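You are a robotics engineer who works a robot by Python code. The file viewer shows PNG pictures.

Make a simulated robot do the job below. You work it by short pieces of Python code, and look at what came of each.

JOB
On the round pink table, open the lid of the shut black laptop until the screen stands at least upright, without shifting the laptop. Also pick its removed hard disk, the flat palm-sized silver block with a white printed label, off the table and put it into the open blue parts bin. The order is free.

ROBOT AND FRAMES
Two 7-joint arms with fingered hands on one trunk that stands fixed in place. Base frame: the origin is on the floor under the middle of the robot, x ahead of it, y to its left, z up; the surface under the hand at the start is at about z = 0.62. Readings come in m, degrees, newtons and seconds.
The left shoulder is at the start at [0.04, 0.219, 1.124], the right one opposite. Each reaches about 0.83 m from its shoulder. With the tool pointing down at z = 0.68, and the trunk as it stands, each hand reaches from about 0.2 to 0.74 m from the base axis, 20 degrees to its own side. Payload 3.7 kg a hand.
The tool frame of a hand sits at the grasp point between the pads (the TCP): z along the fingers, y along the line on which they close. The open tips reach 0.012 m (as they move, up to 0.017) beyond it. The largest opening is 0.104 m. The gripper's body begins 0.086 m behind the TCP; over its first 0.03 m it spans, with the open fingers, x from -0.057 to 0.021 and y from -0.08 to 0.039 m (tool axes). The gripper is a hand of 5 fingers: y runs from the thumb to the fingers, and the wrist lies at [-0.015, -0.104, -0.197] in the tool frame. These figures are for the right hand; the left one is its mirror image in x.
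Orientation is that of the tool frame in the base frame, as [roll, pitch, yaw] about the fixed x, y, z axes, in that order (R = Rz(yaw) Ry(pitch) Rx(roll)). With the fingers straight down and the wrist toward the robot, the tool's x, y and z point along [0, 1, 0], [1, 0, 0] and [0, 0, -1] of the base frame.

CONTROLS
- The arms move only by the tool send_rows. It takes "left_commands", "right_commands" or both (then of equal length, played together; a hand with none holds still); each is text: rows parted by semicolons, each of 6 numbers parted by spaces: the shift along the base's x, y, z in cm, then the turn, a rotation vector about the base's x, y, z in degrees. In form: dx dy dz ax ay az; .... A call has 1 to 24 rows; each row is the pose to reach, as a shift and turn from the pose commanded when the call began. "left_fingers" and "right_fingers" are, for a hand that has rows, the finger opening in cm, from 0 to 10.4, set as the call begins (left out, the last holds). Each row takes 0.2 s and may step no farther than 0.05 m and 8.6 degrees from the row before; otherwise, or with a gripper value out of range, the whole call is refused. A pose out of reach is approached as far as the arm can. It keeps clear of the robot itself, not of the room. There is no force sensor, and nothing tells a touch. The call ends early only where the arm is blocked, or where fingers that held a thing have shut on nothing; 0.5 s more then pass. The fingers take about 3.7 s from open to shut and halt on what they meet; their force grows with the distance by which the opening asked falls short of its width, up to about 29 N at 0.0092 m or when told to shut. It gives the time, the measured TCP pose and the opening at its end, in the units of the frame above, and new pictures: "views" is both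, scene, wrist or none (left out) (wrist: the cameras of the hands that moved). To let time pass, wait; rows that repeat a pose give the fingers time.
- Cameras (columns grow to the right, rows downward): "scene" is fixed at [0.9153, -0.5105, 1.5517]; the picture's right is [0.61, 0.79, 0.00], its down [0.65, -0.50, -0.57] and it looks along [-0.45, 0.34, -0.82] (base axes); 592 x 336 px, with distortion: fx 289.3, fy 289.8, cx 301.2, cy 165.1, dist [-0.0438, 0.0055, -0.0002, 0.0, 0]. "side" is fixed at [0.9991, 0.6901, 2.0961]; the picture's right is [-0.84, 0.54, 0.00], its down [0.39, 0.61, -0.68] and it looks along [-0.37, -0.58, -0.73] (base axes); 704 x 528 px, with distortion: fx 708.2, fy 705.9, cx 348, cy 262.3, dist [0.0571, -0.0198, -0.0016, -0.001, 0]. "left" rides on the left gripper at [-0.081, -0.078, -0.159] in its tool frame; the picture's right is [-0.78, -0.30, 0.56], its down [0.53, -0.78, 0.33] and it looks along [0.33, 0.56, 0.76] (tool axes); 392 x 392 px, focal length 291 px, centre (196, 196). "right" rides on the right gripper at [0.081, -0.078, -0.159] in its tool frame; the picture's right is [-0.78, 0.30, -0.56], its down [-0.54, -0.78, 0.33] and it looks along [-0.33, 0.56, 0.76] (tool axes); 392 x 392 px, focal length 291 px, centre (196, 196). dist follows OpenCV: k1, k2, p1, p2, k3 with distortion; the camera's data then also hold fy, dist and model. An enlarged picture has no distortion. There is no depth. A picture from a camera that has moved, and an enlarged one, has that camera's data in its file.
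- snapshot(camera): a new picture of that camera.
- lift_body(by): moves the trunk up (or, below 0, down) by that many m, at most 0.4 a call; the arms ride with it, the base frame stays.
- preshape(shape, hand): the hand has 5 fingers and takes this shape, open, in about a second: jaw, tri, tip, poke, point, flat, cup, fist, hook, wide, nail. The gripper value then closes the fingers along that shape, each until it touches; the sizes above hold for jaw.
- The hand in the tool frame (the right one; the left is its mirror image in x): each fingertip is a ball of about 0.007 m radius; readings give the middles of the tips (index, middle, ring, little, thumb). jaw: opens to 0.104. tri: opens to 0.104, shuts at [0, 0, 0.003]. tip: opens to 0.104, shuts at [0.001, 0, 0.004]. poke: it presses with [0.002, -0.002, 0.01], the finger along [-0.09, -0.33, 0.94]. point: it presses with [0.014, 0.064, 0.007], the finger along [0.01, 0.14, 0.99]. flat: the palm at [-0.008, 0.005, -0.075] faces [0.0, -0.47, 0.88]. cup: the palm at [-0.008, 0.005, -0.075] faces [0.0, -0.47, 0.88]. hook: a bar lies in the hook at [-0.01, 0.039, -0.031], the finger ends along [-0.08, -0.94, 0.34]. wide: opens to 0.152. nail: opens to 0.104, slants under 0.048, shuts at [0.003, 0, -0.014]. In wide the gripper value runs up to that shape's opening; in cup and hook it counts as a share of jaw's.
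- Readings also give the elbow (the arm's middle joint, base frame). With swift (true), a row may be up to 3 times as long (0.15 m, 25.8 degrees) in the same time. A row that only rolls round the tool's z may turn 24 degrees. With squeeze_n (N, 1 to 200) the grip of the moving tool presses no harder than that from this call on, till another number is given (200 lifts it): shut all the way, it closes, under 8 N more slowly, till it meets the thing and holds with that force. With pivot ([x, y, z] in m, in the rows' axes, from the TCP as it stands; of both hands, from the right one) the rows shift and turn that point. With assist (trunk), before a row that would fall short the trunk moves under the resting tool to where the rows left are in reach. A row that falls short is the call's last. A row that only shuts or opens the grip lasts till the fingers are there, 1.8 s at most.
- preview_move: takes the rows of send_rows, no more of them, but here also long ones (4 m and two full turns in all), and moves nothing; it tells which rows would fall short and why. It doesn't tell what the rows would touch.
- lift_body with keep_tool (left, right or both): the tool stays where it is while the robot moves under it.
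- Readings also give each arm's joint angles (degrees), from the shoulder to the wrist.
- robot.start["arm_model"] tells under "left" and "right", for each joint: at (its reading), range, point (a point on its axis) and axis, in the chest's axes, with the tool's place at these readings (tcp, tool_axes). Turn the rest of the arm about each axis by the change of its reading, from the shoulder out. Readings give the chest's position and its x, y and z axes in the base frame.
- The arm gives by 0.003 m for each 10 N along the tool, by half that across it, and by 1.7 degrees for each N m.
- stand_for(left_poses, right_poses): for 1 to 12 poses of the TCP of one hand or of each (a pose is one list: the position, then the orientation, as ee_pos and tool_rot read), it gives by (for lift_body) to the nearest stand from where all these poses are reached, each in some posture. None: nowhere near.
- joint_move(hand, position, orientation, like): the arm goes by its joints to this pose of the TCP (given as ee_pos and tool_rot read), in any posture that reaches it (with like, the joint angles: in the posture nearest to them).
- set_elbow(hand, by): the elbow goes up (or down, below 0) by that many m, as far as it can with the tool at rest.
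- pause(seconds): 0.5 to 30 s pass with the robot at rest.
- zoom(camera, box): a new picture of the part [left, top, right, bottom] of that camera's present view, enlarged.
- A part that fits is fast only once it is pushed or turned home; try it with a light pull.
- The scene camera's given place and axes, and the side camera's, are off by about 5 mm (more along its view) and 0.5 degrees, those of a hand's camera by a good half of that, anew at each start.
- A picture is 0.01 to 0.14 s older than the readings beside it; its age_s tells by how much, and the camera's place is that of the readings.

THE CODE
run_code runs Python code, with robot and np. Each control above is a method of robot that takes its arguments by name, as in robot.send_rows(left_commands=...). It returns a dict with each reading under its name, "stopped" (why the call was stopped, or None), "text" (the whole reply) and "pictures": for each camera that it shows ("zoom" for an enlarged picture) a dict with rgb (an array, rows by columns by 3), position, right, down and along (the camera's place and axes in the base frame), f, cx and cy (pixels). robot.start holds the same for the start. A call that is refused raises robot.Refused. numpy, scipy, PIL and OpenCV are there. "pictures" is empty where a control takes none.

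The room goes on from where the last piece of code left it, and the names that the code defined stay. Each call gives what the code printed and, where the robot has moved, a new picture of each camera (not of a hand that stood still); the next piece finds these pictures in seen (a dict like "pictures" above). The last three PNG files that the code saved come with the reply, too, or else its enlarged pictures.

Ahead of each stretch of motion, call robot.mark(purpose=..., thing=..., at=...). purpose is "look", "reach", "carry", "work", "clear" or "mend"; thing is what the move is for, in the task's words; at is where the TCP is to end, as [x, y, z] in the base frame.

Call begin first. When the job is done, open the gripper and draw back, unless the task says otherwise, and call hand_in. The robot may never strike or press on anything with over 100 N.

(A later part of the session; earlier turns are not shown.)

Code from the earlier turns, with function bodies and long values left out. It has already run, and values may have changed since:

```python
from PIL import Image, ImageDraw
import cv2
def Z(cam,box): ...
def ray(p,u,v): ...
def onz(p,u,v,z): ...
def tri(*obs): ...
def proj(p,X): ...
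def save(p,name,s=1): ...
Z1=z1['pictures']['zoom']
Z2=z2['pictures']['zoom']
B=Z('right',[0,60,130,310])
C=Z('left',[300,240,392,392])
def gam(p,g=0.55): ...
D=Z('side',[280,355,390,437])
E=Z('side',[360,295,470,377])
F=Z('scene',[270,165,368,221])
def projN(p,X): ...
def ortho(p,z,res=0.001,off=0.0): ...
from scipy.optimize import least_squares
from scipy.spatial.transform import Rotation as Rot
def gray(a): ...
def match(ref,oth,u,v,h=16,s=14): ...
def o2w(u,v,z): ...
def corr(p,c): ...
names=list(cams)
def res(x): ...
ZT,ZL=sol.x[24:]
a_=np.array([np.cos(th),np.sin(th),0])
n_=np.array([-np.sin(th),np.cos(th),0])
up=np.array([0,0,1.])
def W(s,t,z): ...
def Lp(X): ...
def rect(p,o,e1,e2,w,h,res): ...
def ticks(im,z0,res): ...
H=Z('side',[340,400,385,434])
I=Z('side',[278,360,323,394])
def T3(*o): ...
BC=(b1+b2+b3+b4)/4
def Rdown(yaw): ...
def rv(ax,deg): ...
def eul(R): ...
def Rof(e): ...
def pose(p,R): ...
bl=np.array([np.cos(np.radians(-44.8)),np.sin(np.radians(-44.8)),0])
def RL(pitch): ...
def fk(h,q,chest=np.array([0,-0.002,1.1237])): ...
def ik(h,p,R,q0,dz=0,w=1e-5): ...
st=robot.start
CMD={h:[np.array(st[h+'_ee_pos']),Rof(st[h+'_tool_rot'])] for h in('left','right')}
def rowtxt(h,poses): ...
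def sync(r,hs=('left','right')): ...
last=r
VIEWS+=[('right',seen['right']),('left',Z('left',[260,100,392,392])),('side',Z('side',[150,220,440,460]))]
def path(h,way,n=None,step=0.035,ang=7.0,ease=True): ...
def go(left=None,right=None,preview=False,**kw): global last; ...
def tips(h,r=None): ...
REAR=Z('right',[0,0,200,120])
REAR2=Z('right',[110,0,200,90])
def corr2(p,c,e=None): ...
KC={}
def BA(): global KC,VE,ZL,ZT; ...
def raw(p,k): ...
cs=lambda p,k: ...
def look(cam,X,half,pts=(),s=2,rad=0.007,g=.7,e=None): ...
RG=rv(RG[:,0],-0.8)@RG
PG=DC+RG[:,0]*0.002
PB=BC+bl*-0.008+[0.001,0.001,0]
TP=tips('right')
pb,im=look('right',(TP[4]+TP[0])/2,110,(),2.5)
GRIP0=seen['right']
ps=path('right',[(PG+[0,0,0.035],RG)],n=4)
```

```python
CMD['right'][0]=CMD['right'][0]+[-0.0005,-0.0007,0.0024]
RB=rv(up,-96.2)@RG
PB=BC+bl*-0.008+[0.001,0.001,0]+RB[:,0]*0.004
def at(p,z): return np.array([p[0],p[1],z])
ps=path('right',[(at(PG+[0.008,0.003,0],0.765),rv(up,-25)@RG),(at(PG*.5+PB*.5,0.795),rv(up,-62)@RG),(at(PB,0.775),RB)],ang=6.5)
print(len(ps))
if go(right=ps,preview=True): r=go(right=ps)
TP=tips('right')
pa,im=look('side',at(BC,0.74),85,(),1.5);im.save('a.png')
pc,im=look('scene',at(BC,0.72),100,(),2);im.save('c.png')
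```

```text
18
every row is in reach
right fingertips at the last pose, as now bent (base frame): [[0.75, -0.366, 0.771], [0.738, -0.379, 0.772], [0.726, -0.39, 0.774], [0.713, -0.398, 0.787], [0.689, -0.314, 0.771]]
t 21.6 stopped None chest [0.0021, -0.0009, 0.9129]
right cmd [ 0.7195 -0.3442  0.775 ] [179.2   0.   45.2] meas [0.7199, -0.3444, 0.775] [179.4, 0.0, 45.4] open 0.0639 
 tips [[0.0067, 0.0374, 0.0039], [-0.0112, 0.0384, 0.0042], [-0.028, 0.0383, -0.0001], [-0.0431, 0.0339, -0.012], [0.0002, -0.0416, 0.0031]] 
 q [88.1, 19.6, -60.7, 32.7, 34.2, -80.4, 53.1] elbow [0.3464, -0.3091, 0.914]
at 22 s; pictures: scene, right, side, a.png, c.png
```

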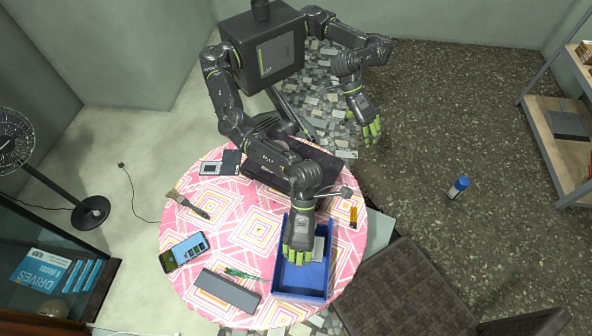

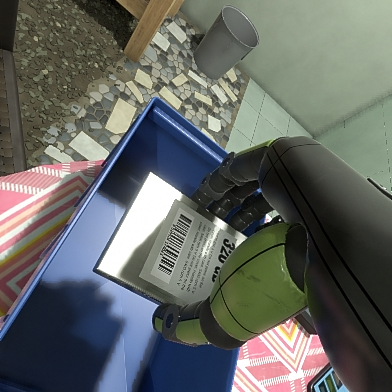

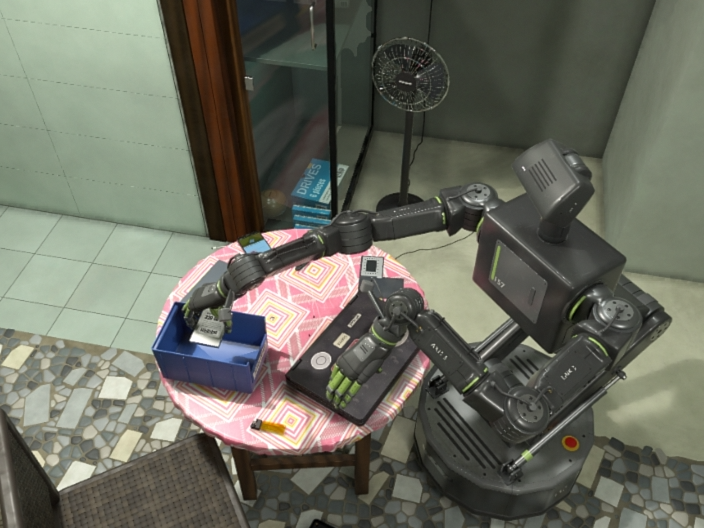

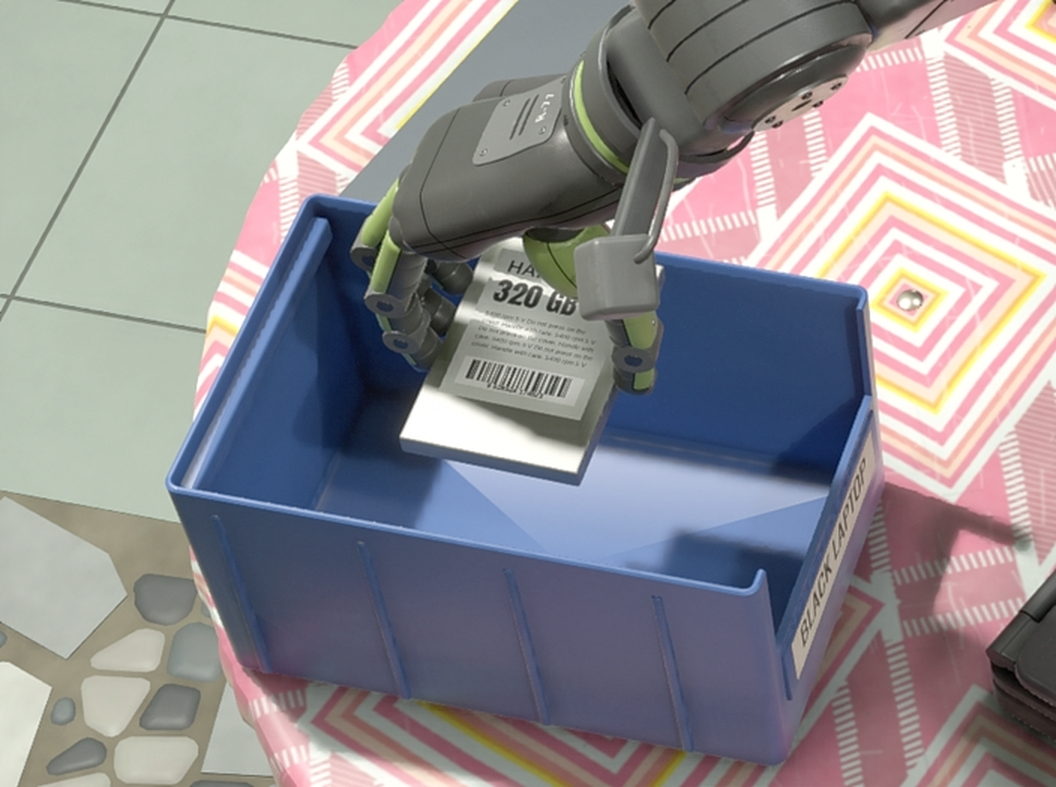

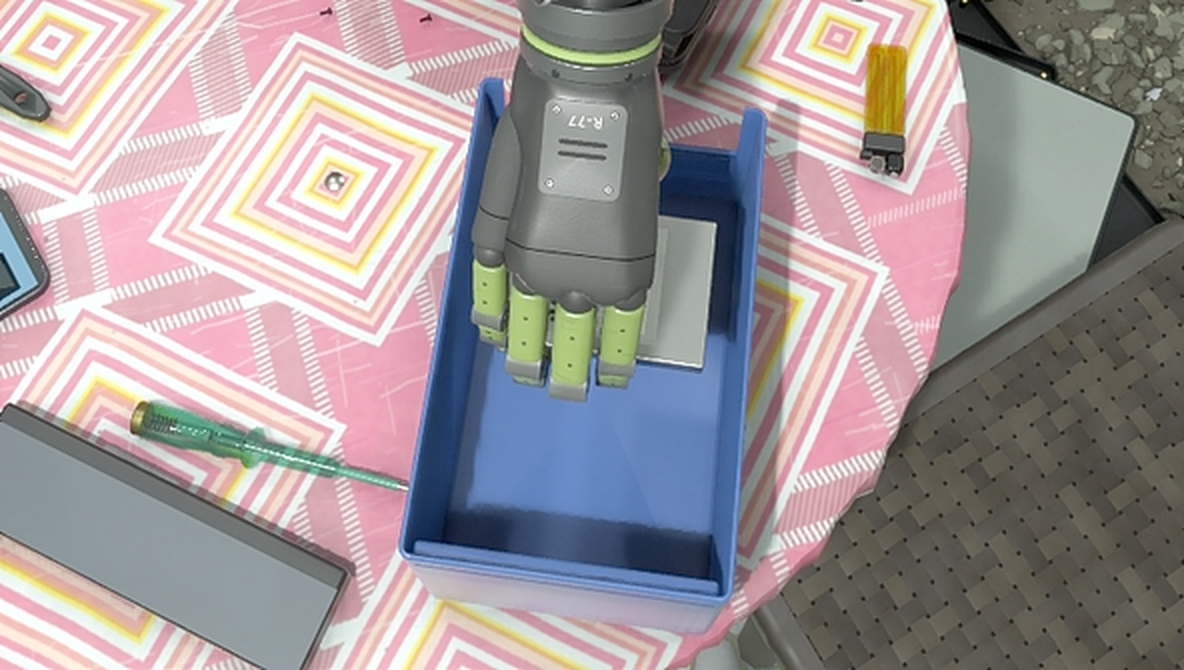

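```python
GRIP1=seen['right']
ps=path('right',[(at(PB,0.65),RB)],n=6)+[(at(PB,0.641),RB),(at(PB,0.636),RB),(at(PB,0.634),RB)]
ps=[(at(PB,z),RB) for z in (0.760,0.735,0.708,0.683,0.663,0.649,0.640,0.6355,0.634)]
if go(right=ps,preview=True): r=go(right=ps)
save(np.hstack([GRIP1['rgb'],robot.snapshot(camera='right')['pictures']['right']['rgb']]),'a.png',1.7)
pc,im=look('scene',at(BC,0.68),100,(),2);im.save('c.png')
```

```text
every row is in reach
right fingertips at the last pose, as now bent (base frame): [[0.75, -0.366, 0.63], [0.738, -0.379, 0.63], [0.726, -0.391, 0.634], [0.713, -0.398, 0.646], [0.689, -0.314, 0.63]]
t 23.5 stopped None chest [0.0016, -0.0007, 0.9133]
right cmd [ 0.7195 -0.3442  0.634 ] [179.2   0.   45.2] meas [0.7192, -0.3436, 0.6358] [179.2, 0.0, 45.0] open 0.0639 
 tips [[0.0067, 0.0374, 0.0039], [-0.0112, 0.0384, 0.0042], [-0.028, 0.0383, -0.0001], [-0.0431, 0.0339, -0.012], [0.0002, -0.0416, 0.0031]] 
 q [75.8, 18.7, -63.6, 30.2, 32.4, -67.7, 60.5] elbow [0.3389, -0.3034, 0.8466]
at 24 s; pictures: scene, right, side, a.png, c.png
```

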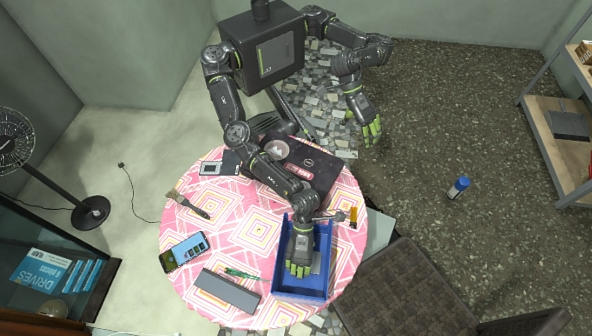

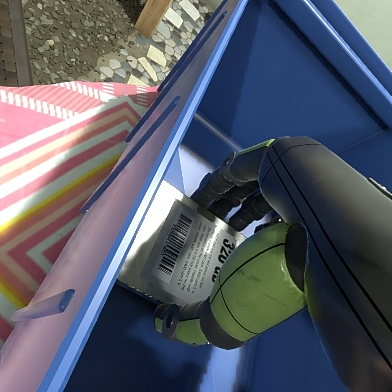

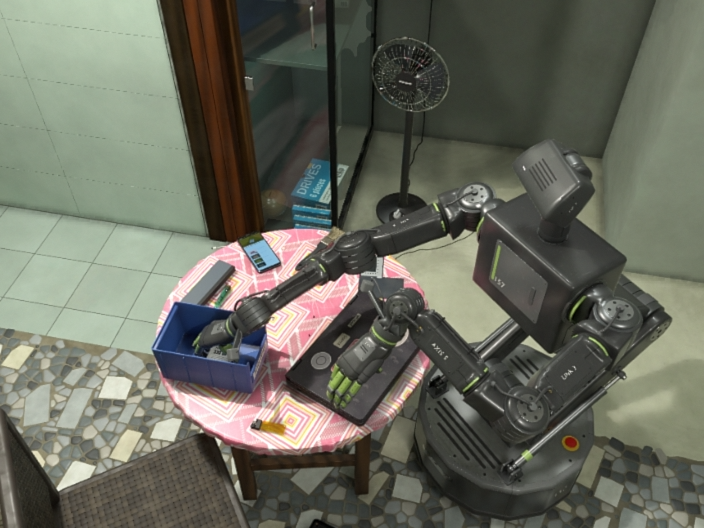

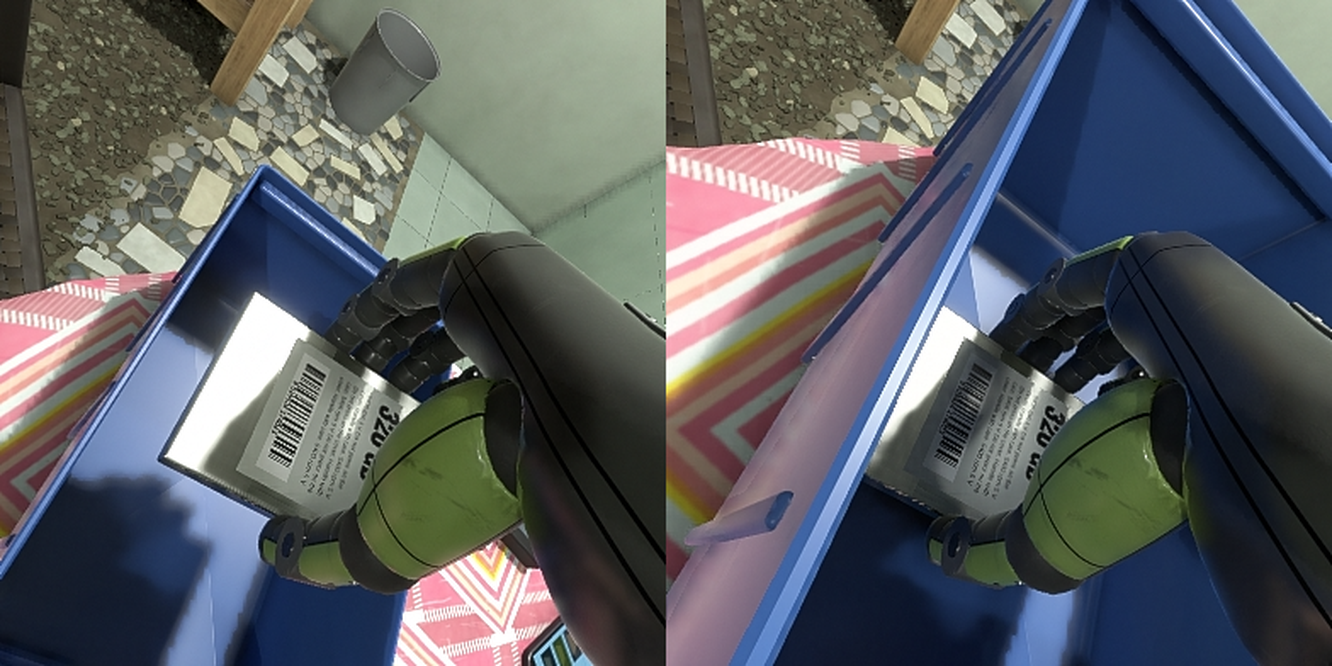

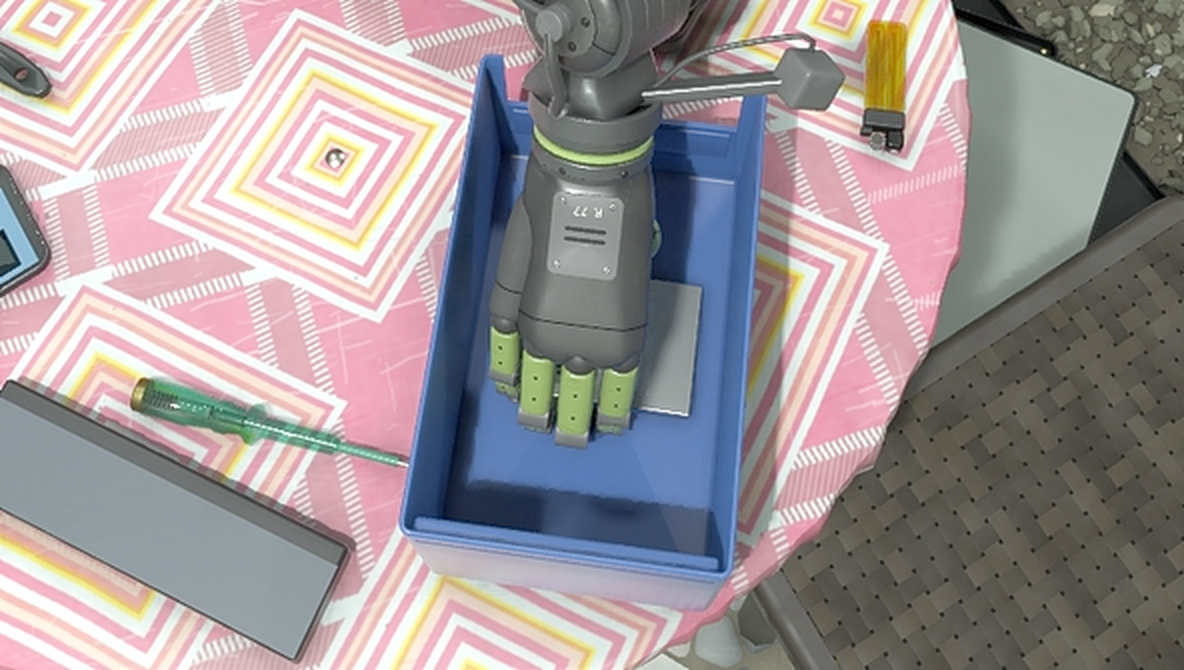

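```python
robot.mark(purpose='clear',thing='hard disk',at=[float(PB[0]),float(PB[1]),0.78])
VIEWS.append(('right',seen['right']))
r=go(right=[ps[-1]],right_fingers=8.6)
import inspect
def BA(zp=0.618,zs=0.001):
    global KC,ZT,ZL,VE
    V=[corr2(p,KC[k]) for k,p in VIEWS]
    ob=[]
    for l,z in enumerate((ZT,ZL)):
        O=[gray(ortho(p,z)) for p in V];col=ortho(V[1],z);pk=col[...,0]>200
        for v in range(90,800,10):
            for u in range(30,700,10):
                X=o2w(u,v,z);s,t,_=Lp(X)
                if l==0 and ((u-350)**2+(v-450)**2>335**2 or pk[v-14:v+15,u-14:u+15].mean()<0.97): continue
                if l==1 and not(0.17<s<0.46 and -0.395<t<-0.22): continue
                o={1:projN(V[1],X)}
                for i in range(len(V)):
                    if i==1: continue
                    m=match(O[1],O[i],u,v,h=14,s=8)
                    if m: o[i]=projN(V[i],o2w(m[0],m[1],z))
                if len(o)>1: ob.append((o,l))
    nv=len(V);print([sum(i in o for o,_ in ob) for i in range(nv)])
    idx=[np.array([j for j,(o,l) in enumerate(ob) if i in o],int) for i in range(nv)]
    lv=np.array([l for o,l in ob]);cnt=np.array([len(o) for o,l in ob])
    dirs=[np.array([ray(VIEWS[i][1],*ob[j][0][i])[1] for j in idx[i]]).reshape(-1,3) for i in range(nv)]
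    Ms=[np.column_stack([p['right'],p['down'],p['along']]) for k,p in VIEWS]
    sg={'side':[.004,.004,.008]+[np.radians(.4)]*3,'scene':[.004,.004,.008]+[np.radians(.4)]*3,'right':[.002,.002,.006]+[np.radians(.25)]*3,'left':[.002,.002,.006]+[np.radians(.25)]*3}
    def f(x):
        r=[x[6*i:6*i+6]/np.array(sg[k]) for i,k in enumerate(names)];pts=[];S=np.zeros((len(ob),2))
        for i,(k,p) in enumerate(VIEWS):
            c=x[6*names.index(k):][:6];e=x[26+6*i:32+6*i]
            r.append(e/(np.array([.0008]*3+[np.radians(.1)]*3) if k in('left','right') else 1e-5))
            o=p['position']+Ms[i]@c[:3]+e[:3];d=dirs[i]@Rot.from_rotvec(Ms[i]@c[3:]+e[3:]).as_matrix().T
            q=(o+d*((x[24+lv[idx[i]]]-o[2])/d[:,2])[:,None])[:,:2];pts.append(q);S[idx[i]]+=q
        S/=cnt[:,None]
        e=np.concatenate([(pts[i]-S[idx[i]]).ravel() for i in range(nv)])/0.0003
        return np.r_[np.concatenate(r),np.sign(e)*np.sqrt(np.log1p(e*e)),(x[24]-zp)/zs]
    x0=np.r_[np.concatenate([KC[k] for k in names]),ZT,ZL,np.zeros(6*nv)]
    s=least_squares(f,x0,x_scale=0.003,max_nfev=60)
    KC={k:s.x[6*i:6*i+6] for i,k in enumerate(names)};ZT,ZL=s.x[24:26];VE=s.x[26:].reshape(-1,6)
    print(s.x[:24].reshape(4,6),ZT,ZL,'sd',np.sqrt(np.diag(np.linalg.inv(s.jac.T@s.jac)))[24:26],'res',np.median(abs(s.fun[24+6*nv:])));print(VE)
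BA()
Z1c=cs(Z1,'scene');Cc=cs(C,'left');Ec=cs(E,'side');Bc=cs(B,'right');Dc=cs(D,'side');Fc=cs(F,'scene');Ic=cs(I,'side');Hc=cs(H,'side')
R2c=corr2(REAR2,KC['right'],VE[7]);R1c=corr2(REAR,KC['right'],VE[7])
for uv in [(232,42),(330,85),(436,132)]: print('front',Lp(onz(Z1c,*uv,ZL-0.0005)))
for uv in [(510/2,378/2),(780/2,610/2)]: print('front L',Lp(onz(Cc,*uv,ZL-0.003)))
# battery bay's lower rear corner, barrel's end
X,e=tri((R2c,329/2,572/2),(Fc,382/2,477/2));print('bay corner',Lp(X),e)
X,e=tri((R2c,648/2,230/2),(Ic,361/1.5,243/1.5));print('knuckle corner',Lp(X),e)
def top(p,z,s0,s1,t0,t1,res=0.0003):
    im=gam(rect(p,W(s0,t1,z),a_,-n_,int((s1-s0)/res),int((t1-t0)/res),res))
    for t in np.arange(t0,t1,0.005):
        y=int(round((t1-t)/res));cv2.putText(im,'%.3f'%t,(14,y+4),0,0.35,(0,255,255))
        for x in range(0,im.shape[1],100): cv2.line(im,(x,y),(x+6,y),(0,255,255),1)
    return im
save(np.vstack([top(Z1c,ZL-0.0005,0.13,0.5,-0.22,-0.18),top(Cc,ZL-0.003,0.13,0.5,-0.22,-0.18),top(corr2(VIEWS[5][1],KC['left'],VE[5]),ZL-0.003,0.13,0.5,-0.22,-0.18),top(cs(Z2,'side'),ZT+0.003,0.13,0.5,-0.22,-0.18),
 top(Z1c,ZT+0.003,0.13,0.5,-0.45,-0.41),top(R1c,ZT+0.003,0.13,0.5,-0.45,-0.41),top(cs(VIEWS[6][1],'side'),ZL-0.004,0.13,0.5,-0.45,-0.41)]),'a.png')
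```

```text
t 24.8 stopped None chest [0.0022, -0.0005, 0.9131]
right cmd [ 0.7195 -0.3442  0.634 ] [179.2   0.   45.2] meas [0.7196, -0.344, 0.6333] [179.2, 0.0, 45.0] open 0.0875 
 tips [[0.0066, 0.0496, 0.0041], [-0.0107, 0.056, 0.0029], [-0.0282, 0.0502, -0.0005], [-0.0429, 0.0487, -0.0144], [0.0004, -0.0537, 0.0032]] 
 q [75.7, 18.6, -63.6, 29.9, 32.4, -67.4, 60.4] elbow [0.3391, -0.3026, 0.8491]
[292, 383, 163, 40, 128, 20, 238, 6, 12, 4, 13, 0]
[[-0.0023  0.0029  0.0021 -0.0047  0.0031  0.0048]
 [ 0.0065 -0.0032  0.0039 -0.0116 -0.0056  0.0048]
 [-0.001   0.0004  0.0081 -0.0053  0.0007 -0.0018]
 [ 0.0018 -0.0012  0.0003 -0.0013  0.001  -0.0038]] 0.6185674897444788 0.6570082629625756 sd [0.0009 0.0009] res 0.13458128566293873
[[-0.      0.     -0.      0.     -0.     -0.    ]
 [ 0.      0.      0.     -0.     -0.     -0.    ]
 [-0.0005  0.0004 -0.0002 -0.0003 -0.0009  0.0002]
 [ 0.0002  0.0001  0.      0.0002 -0.0003  0.0009]
 [ 0.0004 -0.0006  0.0009  0.0003 -0.0004 -0.0002]
 [-0.0001 -0.0004 -0.0001 -0.0006  0.0003 -0.0004]
 [ 0.     -0.      0.     -0.      0.      0.    ]
 [-0.0006 -0.     -0.0001  0.0002 -0.0001 -0.0001]
 [ 0.0003  0.     -0.0001 -0.0013 -0.0004  0.0016]
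 [ 0.0001  0.     -0.0003 -0.0002  0.0002 -0.0005]
 [ 0.      0.0003 -0.0003 -0.0006  0.0012 -0.0012]
 [ 0.     -0.      0.     -0.     -0.     -0.    ]]
front [ 0.1633 -0.2015  0.6565]
front [ 0.3133 -0.2011  0.6565]
front [ 0.4643 -0.2014  0.6565]
front L [ 0.4658 -0.2018  0.654 ]
front L [ 0.3824 -0.2024  0.654 ]
bay corner [ 0.4214 -0.4285  0.6217] [0.00012949996703817774, 0.00012949996703819555]
knuckle corner [ 0.4593 -0.4162  0.6556] [0.0006371086777599372, 0.0006371086777598288]
at 25 s; pictures: scene, right, side, a.png
```

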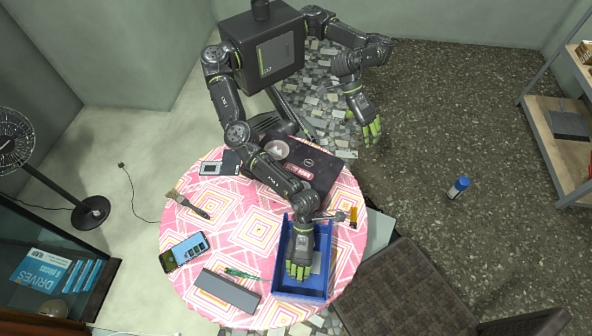

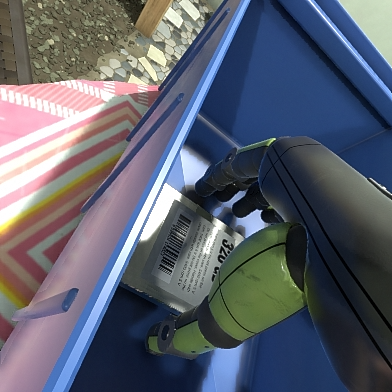

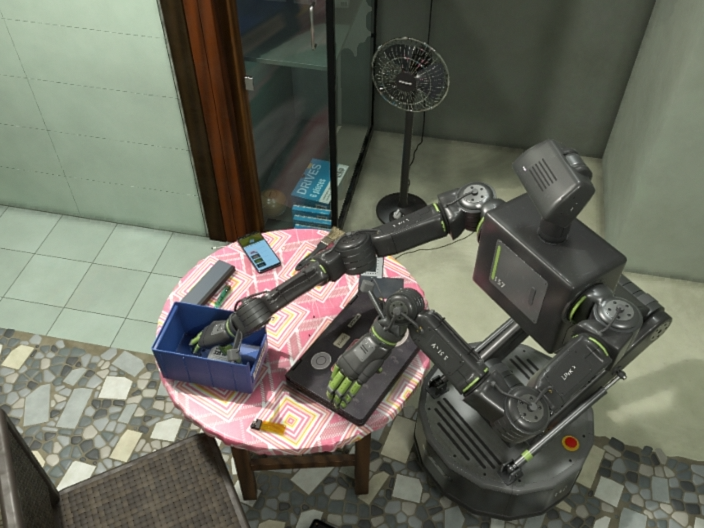

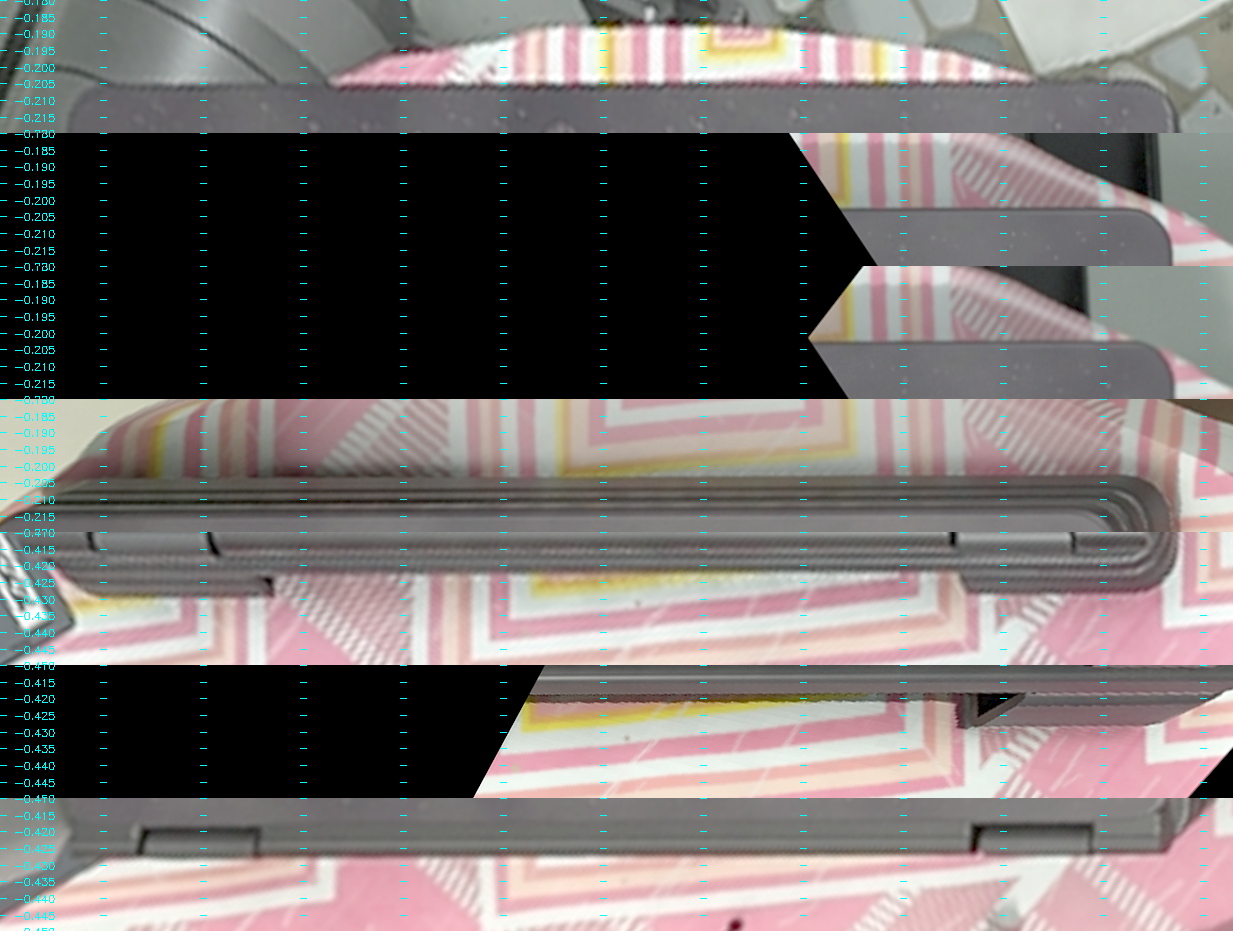

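```python
H0=W(0.3158,-0.4225,0.0)
th2=np.radians(23.05);A2=np.array([np.cos(th2),np.sin(th2),0]);N2=np.array([-np.sin(th2),np.cos(th2),0])
def Wl(s,r,z): return H0+A2*s+N2*r+up*z
def Ll(X): X=np.array(X)-H0;return np.stack([X@A2,X@N2,X[...,2]],-1)
def RL(pitch): return rv(A2,-pitch)@Rdown(23.05-90)
TH=np.array([0,-0.0592,0.0025])
def Lpose(r,z,pitch,s=0.0): R=RL(pitch);return Wl(s,r,z)-R@TH,R
RBR=rv(A2,15)@Rdown(23.05-3.3);MID=np.array([0.0032,-0.002,0.0035])
def Rpose(r,z): return Wl(-0.005,r,z)-RBR@MID,RBR
print(RBR,Lpose(0.24,0.652,35),Rpose(-0.022,0.6415))
CMD['left'][0]=np.mean([CMD['left'][0],last['left_ee_pos'],np.array(st['left_ee_pos'])-[0,0,0.21]],0);print(CMD['left'][0],last['left_ee_pos'])
ps=[(at(PB,z),RB) for z in (0.645,0.670,0.705,0.742,0.772)]
r=go(right=ps)
robot.mark(purpose='reach',thing='lid of the laptop',at=[float(x) for x in Lpose(0.226,0.651,35)[0]])
pr=path('right',[(at(PB*.6+Rpose(-0.03,0.7)[0]*.4,0.79),rv(up,25)@RB),(Rpose(-0.028,0.745)[0]+A2*0.01,rv(up,-8)@RBR),Rpose(-0.022,0.643)],n=17)
pl=path('left',[(Lpose(0.262,0.69,30,0.02)[0],rv(up,10)@RL(30)),Lpose(0.241,0.653,35)],n=17)
if go(left=pl,right=pr,preview=True): r=go(left=pl,right=pr)
print(Ll(tips('left')),Ll(tips('right')))
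```

```text
[[-0.3246  0.9404 -0.1013]
 [ 0.9099  0.3397  0.2382]
 [ 0.2584 -0.0149 -0.9659]] (array([ 0.3793, -0.0896,  0.688 ]), array([[ 0.9202,  0.3207,  0.2246],
       [ 0.3915, -0.7538, -0.5278],
       [ 0.    ,  0.5736, -0.8192]])) (array([ 0.4621, -0.2924,  0.644 ]), array([[-0.3246,  0.9404, -0.1013],
       [ 0.9099,  0.3397,  0.2382],
       [ 0.2584, -0.0149, -0.9659]]))
[ 0.5407 -0.0003  0.8324] [0.5407, 0.0, 0.8321]
t 26.3 stopped None chest [0.0026, -0.0007, 0.913]
right cmd [ 0.7195 -0.3442  0.772 ] [179.2   0.   45.2] meas [0.7187, -0.3419, 0.7708] [179.5, 0.0, 45.0] open 0.0869 
 tips [[0.0066, 0.0496, 0.0041], [-0.0113, 0.05, 0.0045], [-0.0282, 0.0502, -0.0005], [-0.0429, 0.0511, -0.0161], [-0.0003, -0.051, 0.0037]] 
 q [87.3, 19.5, -59.8, 33.2, 33.1, -80.9, 53.8] elbow [0.3456, -0.3092, 0.9117]
every row is in reach
left fingertips at the last pose, as now bent (base frame): [[0.392, -0.135, 0.72], [0.408, -0.13, 0.72], [0.424, -0.122, 0.724], [0.432, -0.104, 0.738], [0.36, -0.044, 0.654]]
right fingertips at the last pose, as now bent (base frame): [[0.506, -0.269, 0.642], [0.512, -0.284, 0.637], [0.518, -0.301, 0.637], [0.525, -0.318, 0.649], [0.413, -0.309, 0.643]]
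t 30.9 stopped None chest [0.0004, -0.0014, 0.9148]
left cmd [ 0.3789 -0.0887  0.689 ] [145.     0.    23.05] meas [0.3796, -0.088, 0.6891] [145.1, 0.1, 23.0] open 0.1037 
 tips [[-0.0058, 0.0577, 0.0029], [0.0108, 0.0583, 0.0043], [0.0281, 0.0602, -0.0004], [0.0426, 0.0573, -0.0189], [-0.0001, -0.0583, 0.0028]] 
 q [58.1, 36.3, -81.4, 123.8, 26.4, -28.6, 38.5] elbow [0.2671, 0.3885, 0.7783]
right cmd [ 0.4621 -0.2924  0.6455] [-179.1163  -14.9745  109.6339] meas [0.4622, -0.2923, 0.6439] [-179.2, -14.8, 109.6] open 0.0869 
 tips [[0.0066, 0.0496, 0.0041], [-0.0113, 0.05, 0.0045], [-0.0282, 0.0502, -0.0005], [-0.0429, 0.0511, -0.0161], [-0.0003, -0.051, 0.0037]] 
 q [44.9, 73.1, -51.8, 107.2, 84.0, -50.0, 12.8] elbow [0.1257, -0.5164, 0.85]
[[-0.0049  0.1453  0.7197]
 [ 0.0117  0.144   0.7189]
 [ 0.029   0.1451  0.7238]
 [ 0.0435  0.1581  0.7373]
 [ 0.0008  0.2405  0.6534]] [[ 0.0468 -0.0214  0.641 ]
 [ 0.0462 -0.0386  0.636 ]
 [ 0.0454 -0.0562  0.6365]
 [ 0.0454 -0.0745  0.6478]
 [-0.054  -0.0225  0.6409]]
at 31 s; pictures: scene, right, left, side
```

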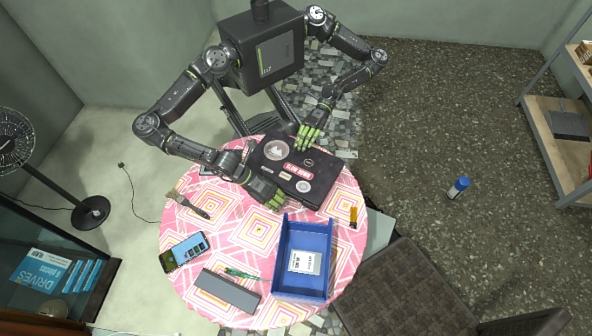

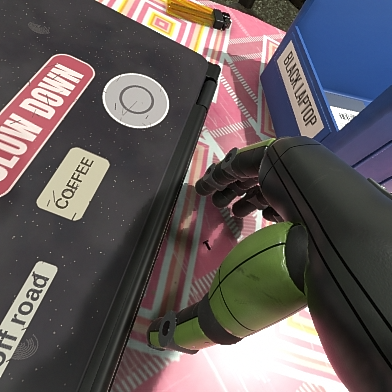

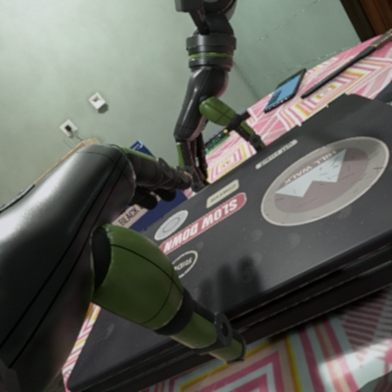

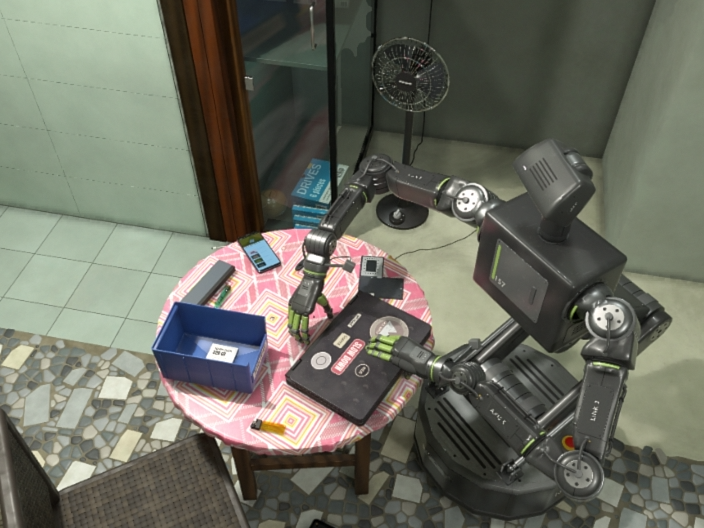

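```python
VIEWS+=[('right',seen['right']),('left',seen['left']),('left',Z('left',[180,120,392,332]))]
BA()
TL=tips('left');TR=tips('right')
def lines(p,im,s):
    dr=ImageDraw.Draw(im)
    for z,c in((ZL,'yellow'),(ZL-0.0095,'red'),(ZT+0.003,'lime')):
        for ss in np.arange(-0.06,0.061,0.005):
            u=proj(p,Wl(ss,0.219,z))*s;dr.ellipse([u[0]-1.5,u[1]-1.5,u[0]+1.5,u[1]+1.5],fill=c)
pa,im=look('left',TL[4]-N2*0.012,70,[TL[4]],2.5,g=.45);lines(pa,im,2.5);im.save('a.png')
pb,im=look('side',TL[4],45,TL,1.5,g=.55);lines(pb,im,1.5);im.save('b.png')
pc,im=look('scene',TL[4],40,TL,2,g=.55);lines(pc,im,2);im.save('c.png')
```

```text
[292, 393, 166, 40, 129, 20, 245, 4, 15, 5, 14, 0, 68, 130, 97]
[[-0.0016  0.002   0.0036 -0.0049  0.0031  0.0049]
 [ 0.0054 -0.0034  0.0047 -0.0111 -0.0052  0.0048]
 [-0.0017  0.0004  0.0075 -0.0057  0.001  -0.0014]
 [ 0.0019 -0.0015 -0.0012 -0.0038  0.0002 -0.0024]] 0.6188402502897818 0.6573076801404043 sd [0.0008 0.0008] res 0.17595797285810194
[[-0.     -0.     -0.      0.     -0.     -0.    ]
 [ 0.      0.      0.     -0.     -0.     -0.    ]
 [-0.0007 -0.0003 -0.0005 -0.0003 -0.0007  0.0006]
 [ 0.0005 -0.0003 -0.0003 -0.0005 -0.0007  0.0005]
 [ 0.0003 -0.0012  0.0008  0.0001 -0.0002 -0.    ]
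 [ 0.     -0.0006 -0.0003 -0.0011  0.0003 -0.0004]
 [ 0.      0.      0.     -0.      0.      0.    ]
 [-0.0006  0.     -0.0001  0.0002  0.0001  0.0005]
 [ 0.0002  0.0001 -0.0002 -0.0007  0.0001  0.0001]
 [-0.0002 -0.     -0.0002 -0.      0.0001 -0.0014]
 [-0.      0.0003 -0.0004 -0.0003  0.0009 -0.0008]
 [ 0.     -0.      0.      0.      0.      0.    ]
 [ 0.0002  0.0009  0.0006 -0.0007 -0.0002  0.0008]
 [ 0.0003  0.0006  0.0001  0.0007  0.0004 -0.0002]
 [-0.0001  0.0002  0.0001  0.0004 -0.001   0.0015]]
at 31 s; pictures: a.png, b.png, c.png
```

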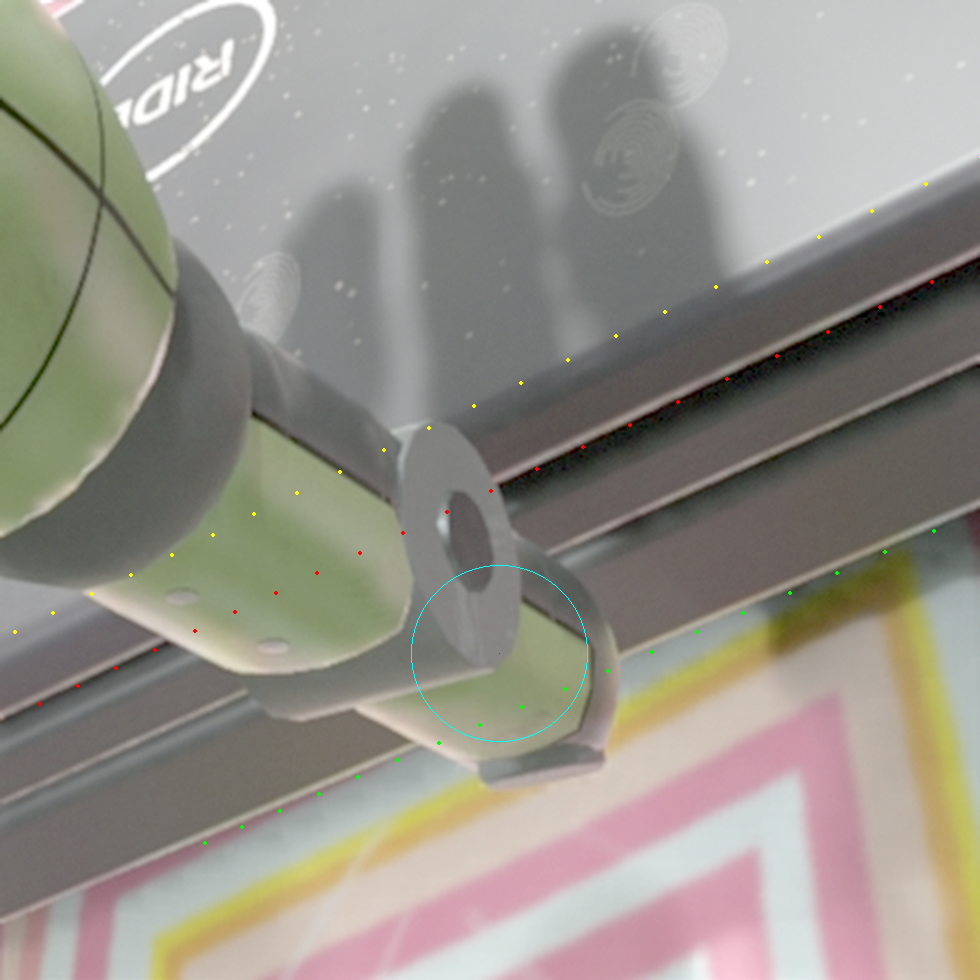

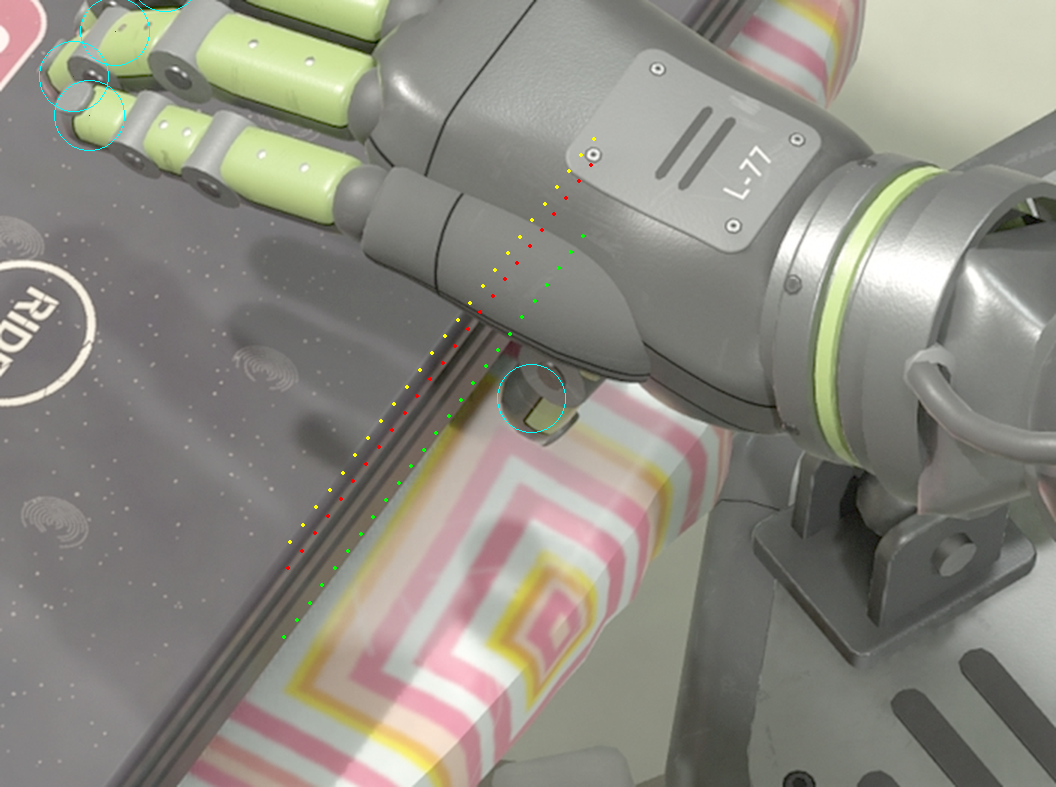

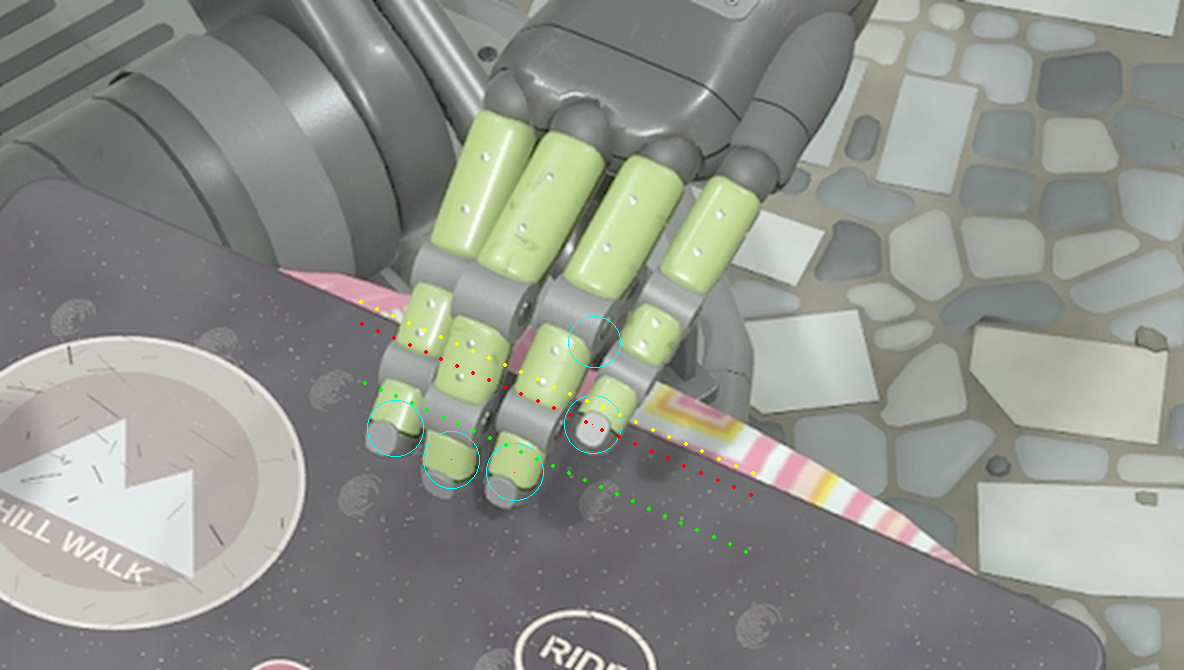

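```python
pa2=corr(pa,(VE[-1]+VE[-2])/2)
X,e=tri((pa2,519/2.5,657/2.5),(pb,535/1.5,402/1.5));print('thumb',Ll(X),e)
def onr(p,u,v,r):
    o,d=ray(p,u,v);return o+d*(r-(o-H0)@N2)/(d@N2)
for nm,uv in (('lid bottom',(700,385)),('base top fillet',(700,415)),('base mid',(700,487)),('base bottom',(700,618))): print(nm,Ll(onr(pa2,uv[0]/2.5,uv[1]/2.5,0.219)))
pr_,im=look('right',(TR[4]+TR[0])/2,110,TR,2.5,g=.6);im.save('a.png')
ps_,im=look('side',(TR[4]+TR[0])/2,45,TR,1.5,g=.55);im.save('b.png')
REF_SIDE=Z('side',[280,355,390,437]);REF_SCENE=Z('scene',[270,165,368,221])
print(cv2.phaseCorrelate(gray(D['rgb'])[170:260,60:200],gray(REF_SIDE['rgb'])[170:260,60:200]))
```

```text
thumb [0.0001 0.241  0.6522] [0.00014701826181897224, 0.0001470182618189708]
lid bottom [-0.0171  0.219   0.6482]
base top fillet [-0.0151  0.219   0.6451]
base mid [-0.0102  0.219   0.6376]
base bottom [-0.0006  0.219   0.6229]
((0.016168596391338497, 0.02549618222683847), 0.9888219558162453)
at 31 s; pictures: a.png, b.png
```

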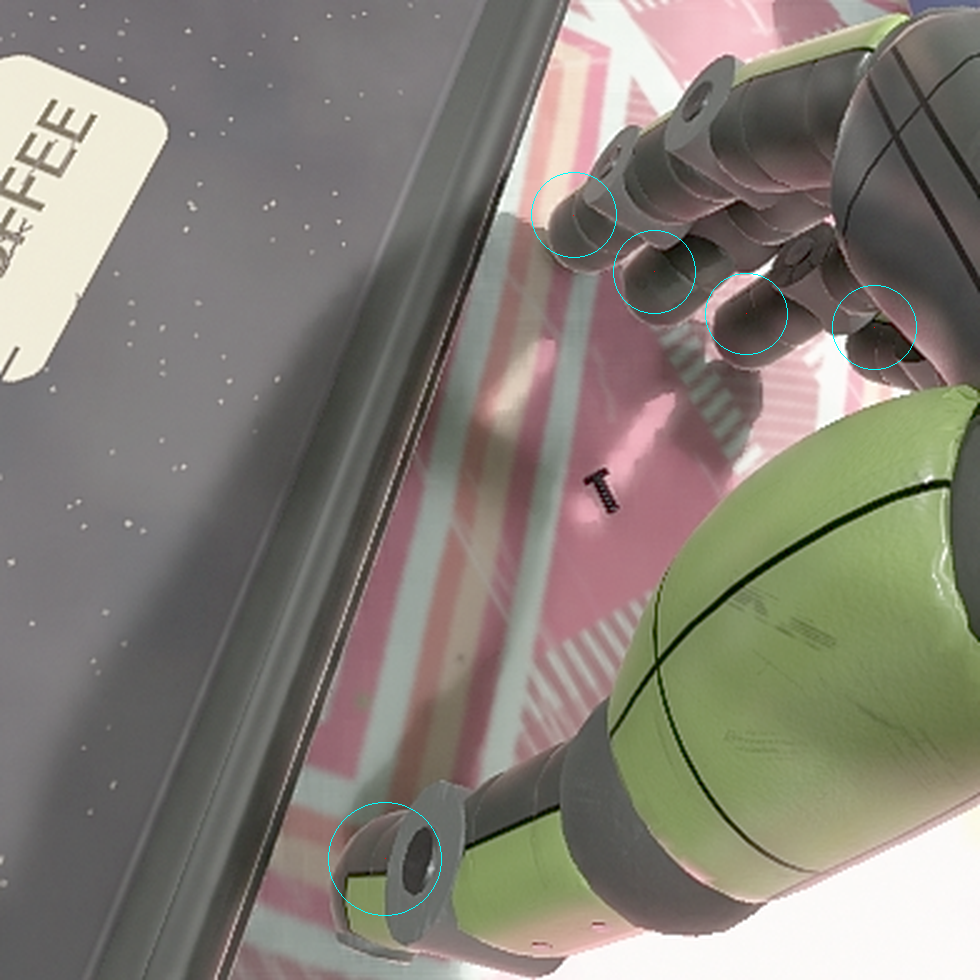

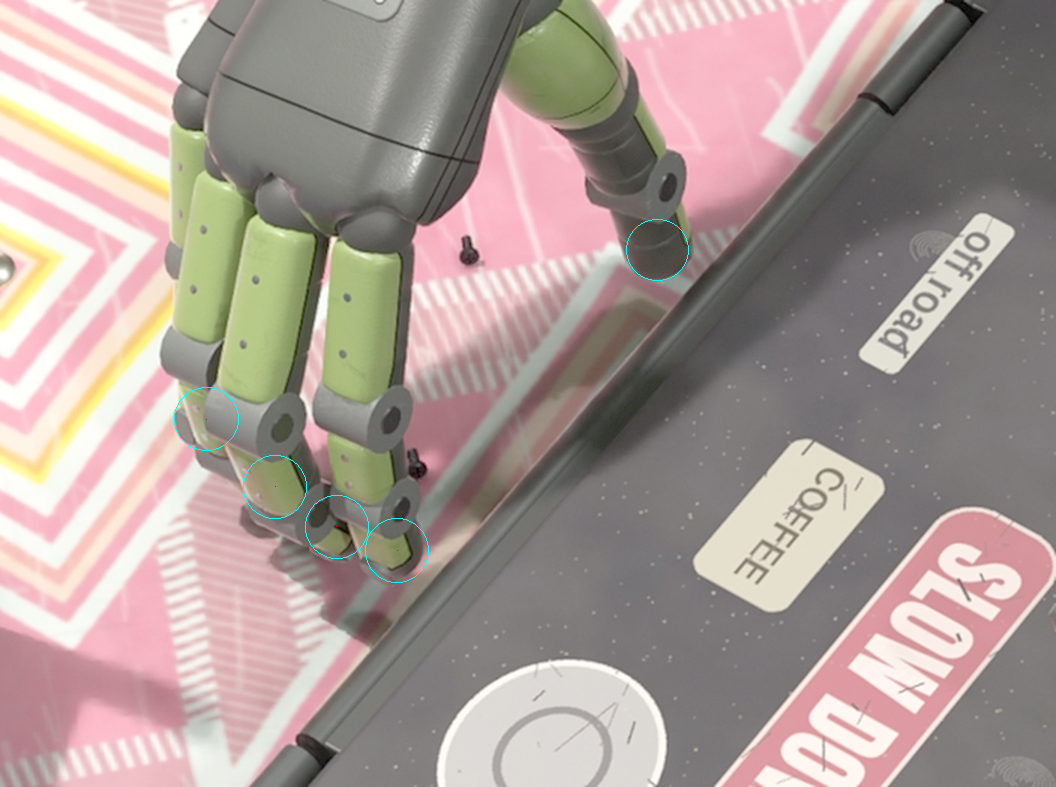

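```python
pr=path('right',[Rpose(-0.0125,0.6435)],n=3);pr=pr+[pr[-1]]*2
pl=[Lpose(r_,z,35) for r_,z in((0.236,0.652),(0.230,0.651),(0.226,0.651),(0.223,0.651),(0.2205,0.651))]
r=go(left=pl,right=pr)
TL=tips('left');TR=tips('right');print(Ll(TL[4]),Ll(TR[[0,4]]))
def shift():
    p=Z('side',[280,355,390,437]);pc_=cs(p,'side');out=[]
    for (u,v) in ((121,223),(338,353),(383,380)):
        t=gray(gam(REF_SIDE))[v-13:v+14,u-17:u+18];w=gray(gam(p))[v-43:v+44,u-47:u+48]
        m=cv2.matchTemplate(cv2.resize(w,None,fx=4,fy=4),cv2.resize(t,None,fx=4,fy=4),cv2.TM_CCOEFF_NORMED);_,q,_,(i,j)=cv2.minMaxLoc(m)
        du,dv=i/4-30,j/4-30
        print('port shift mm (s,r)',1000*(Ll(onz(pc_,u+du,v+dv,0.628))-Ll(onz(pc_,u,v,0.628)))[:2],round(q,2))
    return p
shift()
pa,im=look('left',TL[4]-N2*0.005,70,[TL[4]],2.5,g=.45);lines(pa,im,2.5);im.save('a.png')
pb,im=look('side',TL[4],35,(),1.5,g=.5);im.save('b.png')
pr_,im=look('right',(TR[4]+TR[0])/2,110,(),2.5,g=.6);im.save('c.png')
```

```text
t 32.4 stopped None chest [0.0002, -0.0012, 0.9151]
left cmd [ 0.3869 -0.1075  0.687 ] [145.     0.    23.05] meas [0.386, -0.1056, 0.6884] [145.3, 0.0, 23.0] open 0.1039 
 tips [[-0.0058, 0.0577, 0.0029], [0.0108, 0.0583, 0.0043], [0.0281, 0.0602, -0.0004], [0.0426, 0.0573, -0.0189], [-0.0005, -0.0629, 0.0006]] 
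 q [59.5, 32.6, -82.5, 120.7, 25.6, -29.2, 39.9] elbow [0.2791, 0.3751, 0.7765]
right cmd [ 0.4584 -0.2836  0.646 ] [-179.1163  -14.9745  109.6339] meas [0.4588, -0.2843, 0.6454] [-179.2, -14.8, 109.6] open 0.0869 
 tips [[0.0066, 0.0496, 0.0041], [-0.0113, 0.05, 0.0045], [-0.0282, 0.0502, -0.0005], [-0.0429, 0.0511, -0.0161], [-0.0003, -0.051, 0.0037]] 
 q [44.8, 72.9, -52.0, 108.9, 82.4, -50.1, 15.1] elbow [0.1268, -0.519, 0.8478]
[-0.0006  0.2269  0.6521] [[ 0.0468 -0.0128  0.6425]
 [-0.054  -0.0138  0.6424]]
port shift mm (s,r) [0. 0.] 1.0
port shift mm (s,r) [0. 0.] 1.0
port shift mm (s,r) [0. 0.] 1.0
at 32 s; pictures: scene, right, left, side, a.png, b.png, c.png
```

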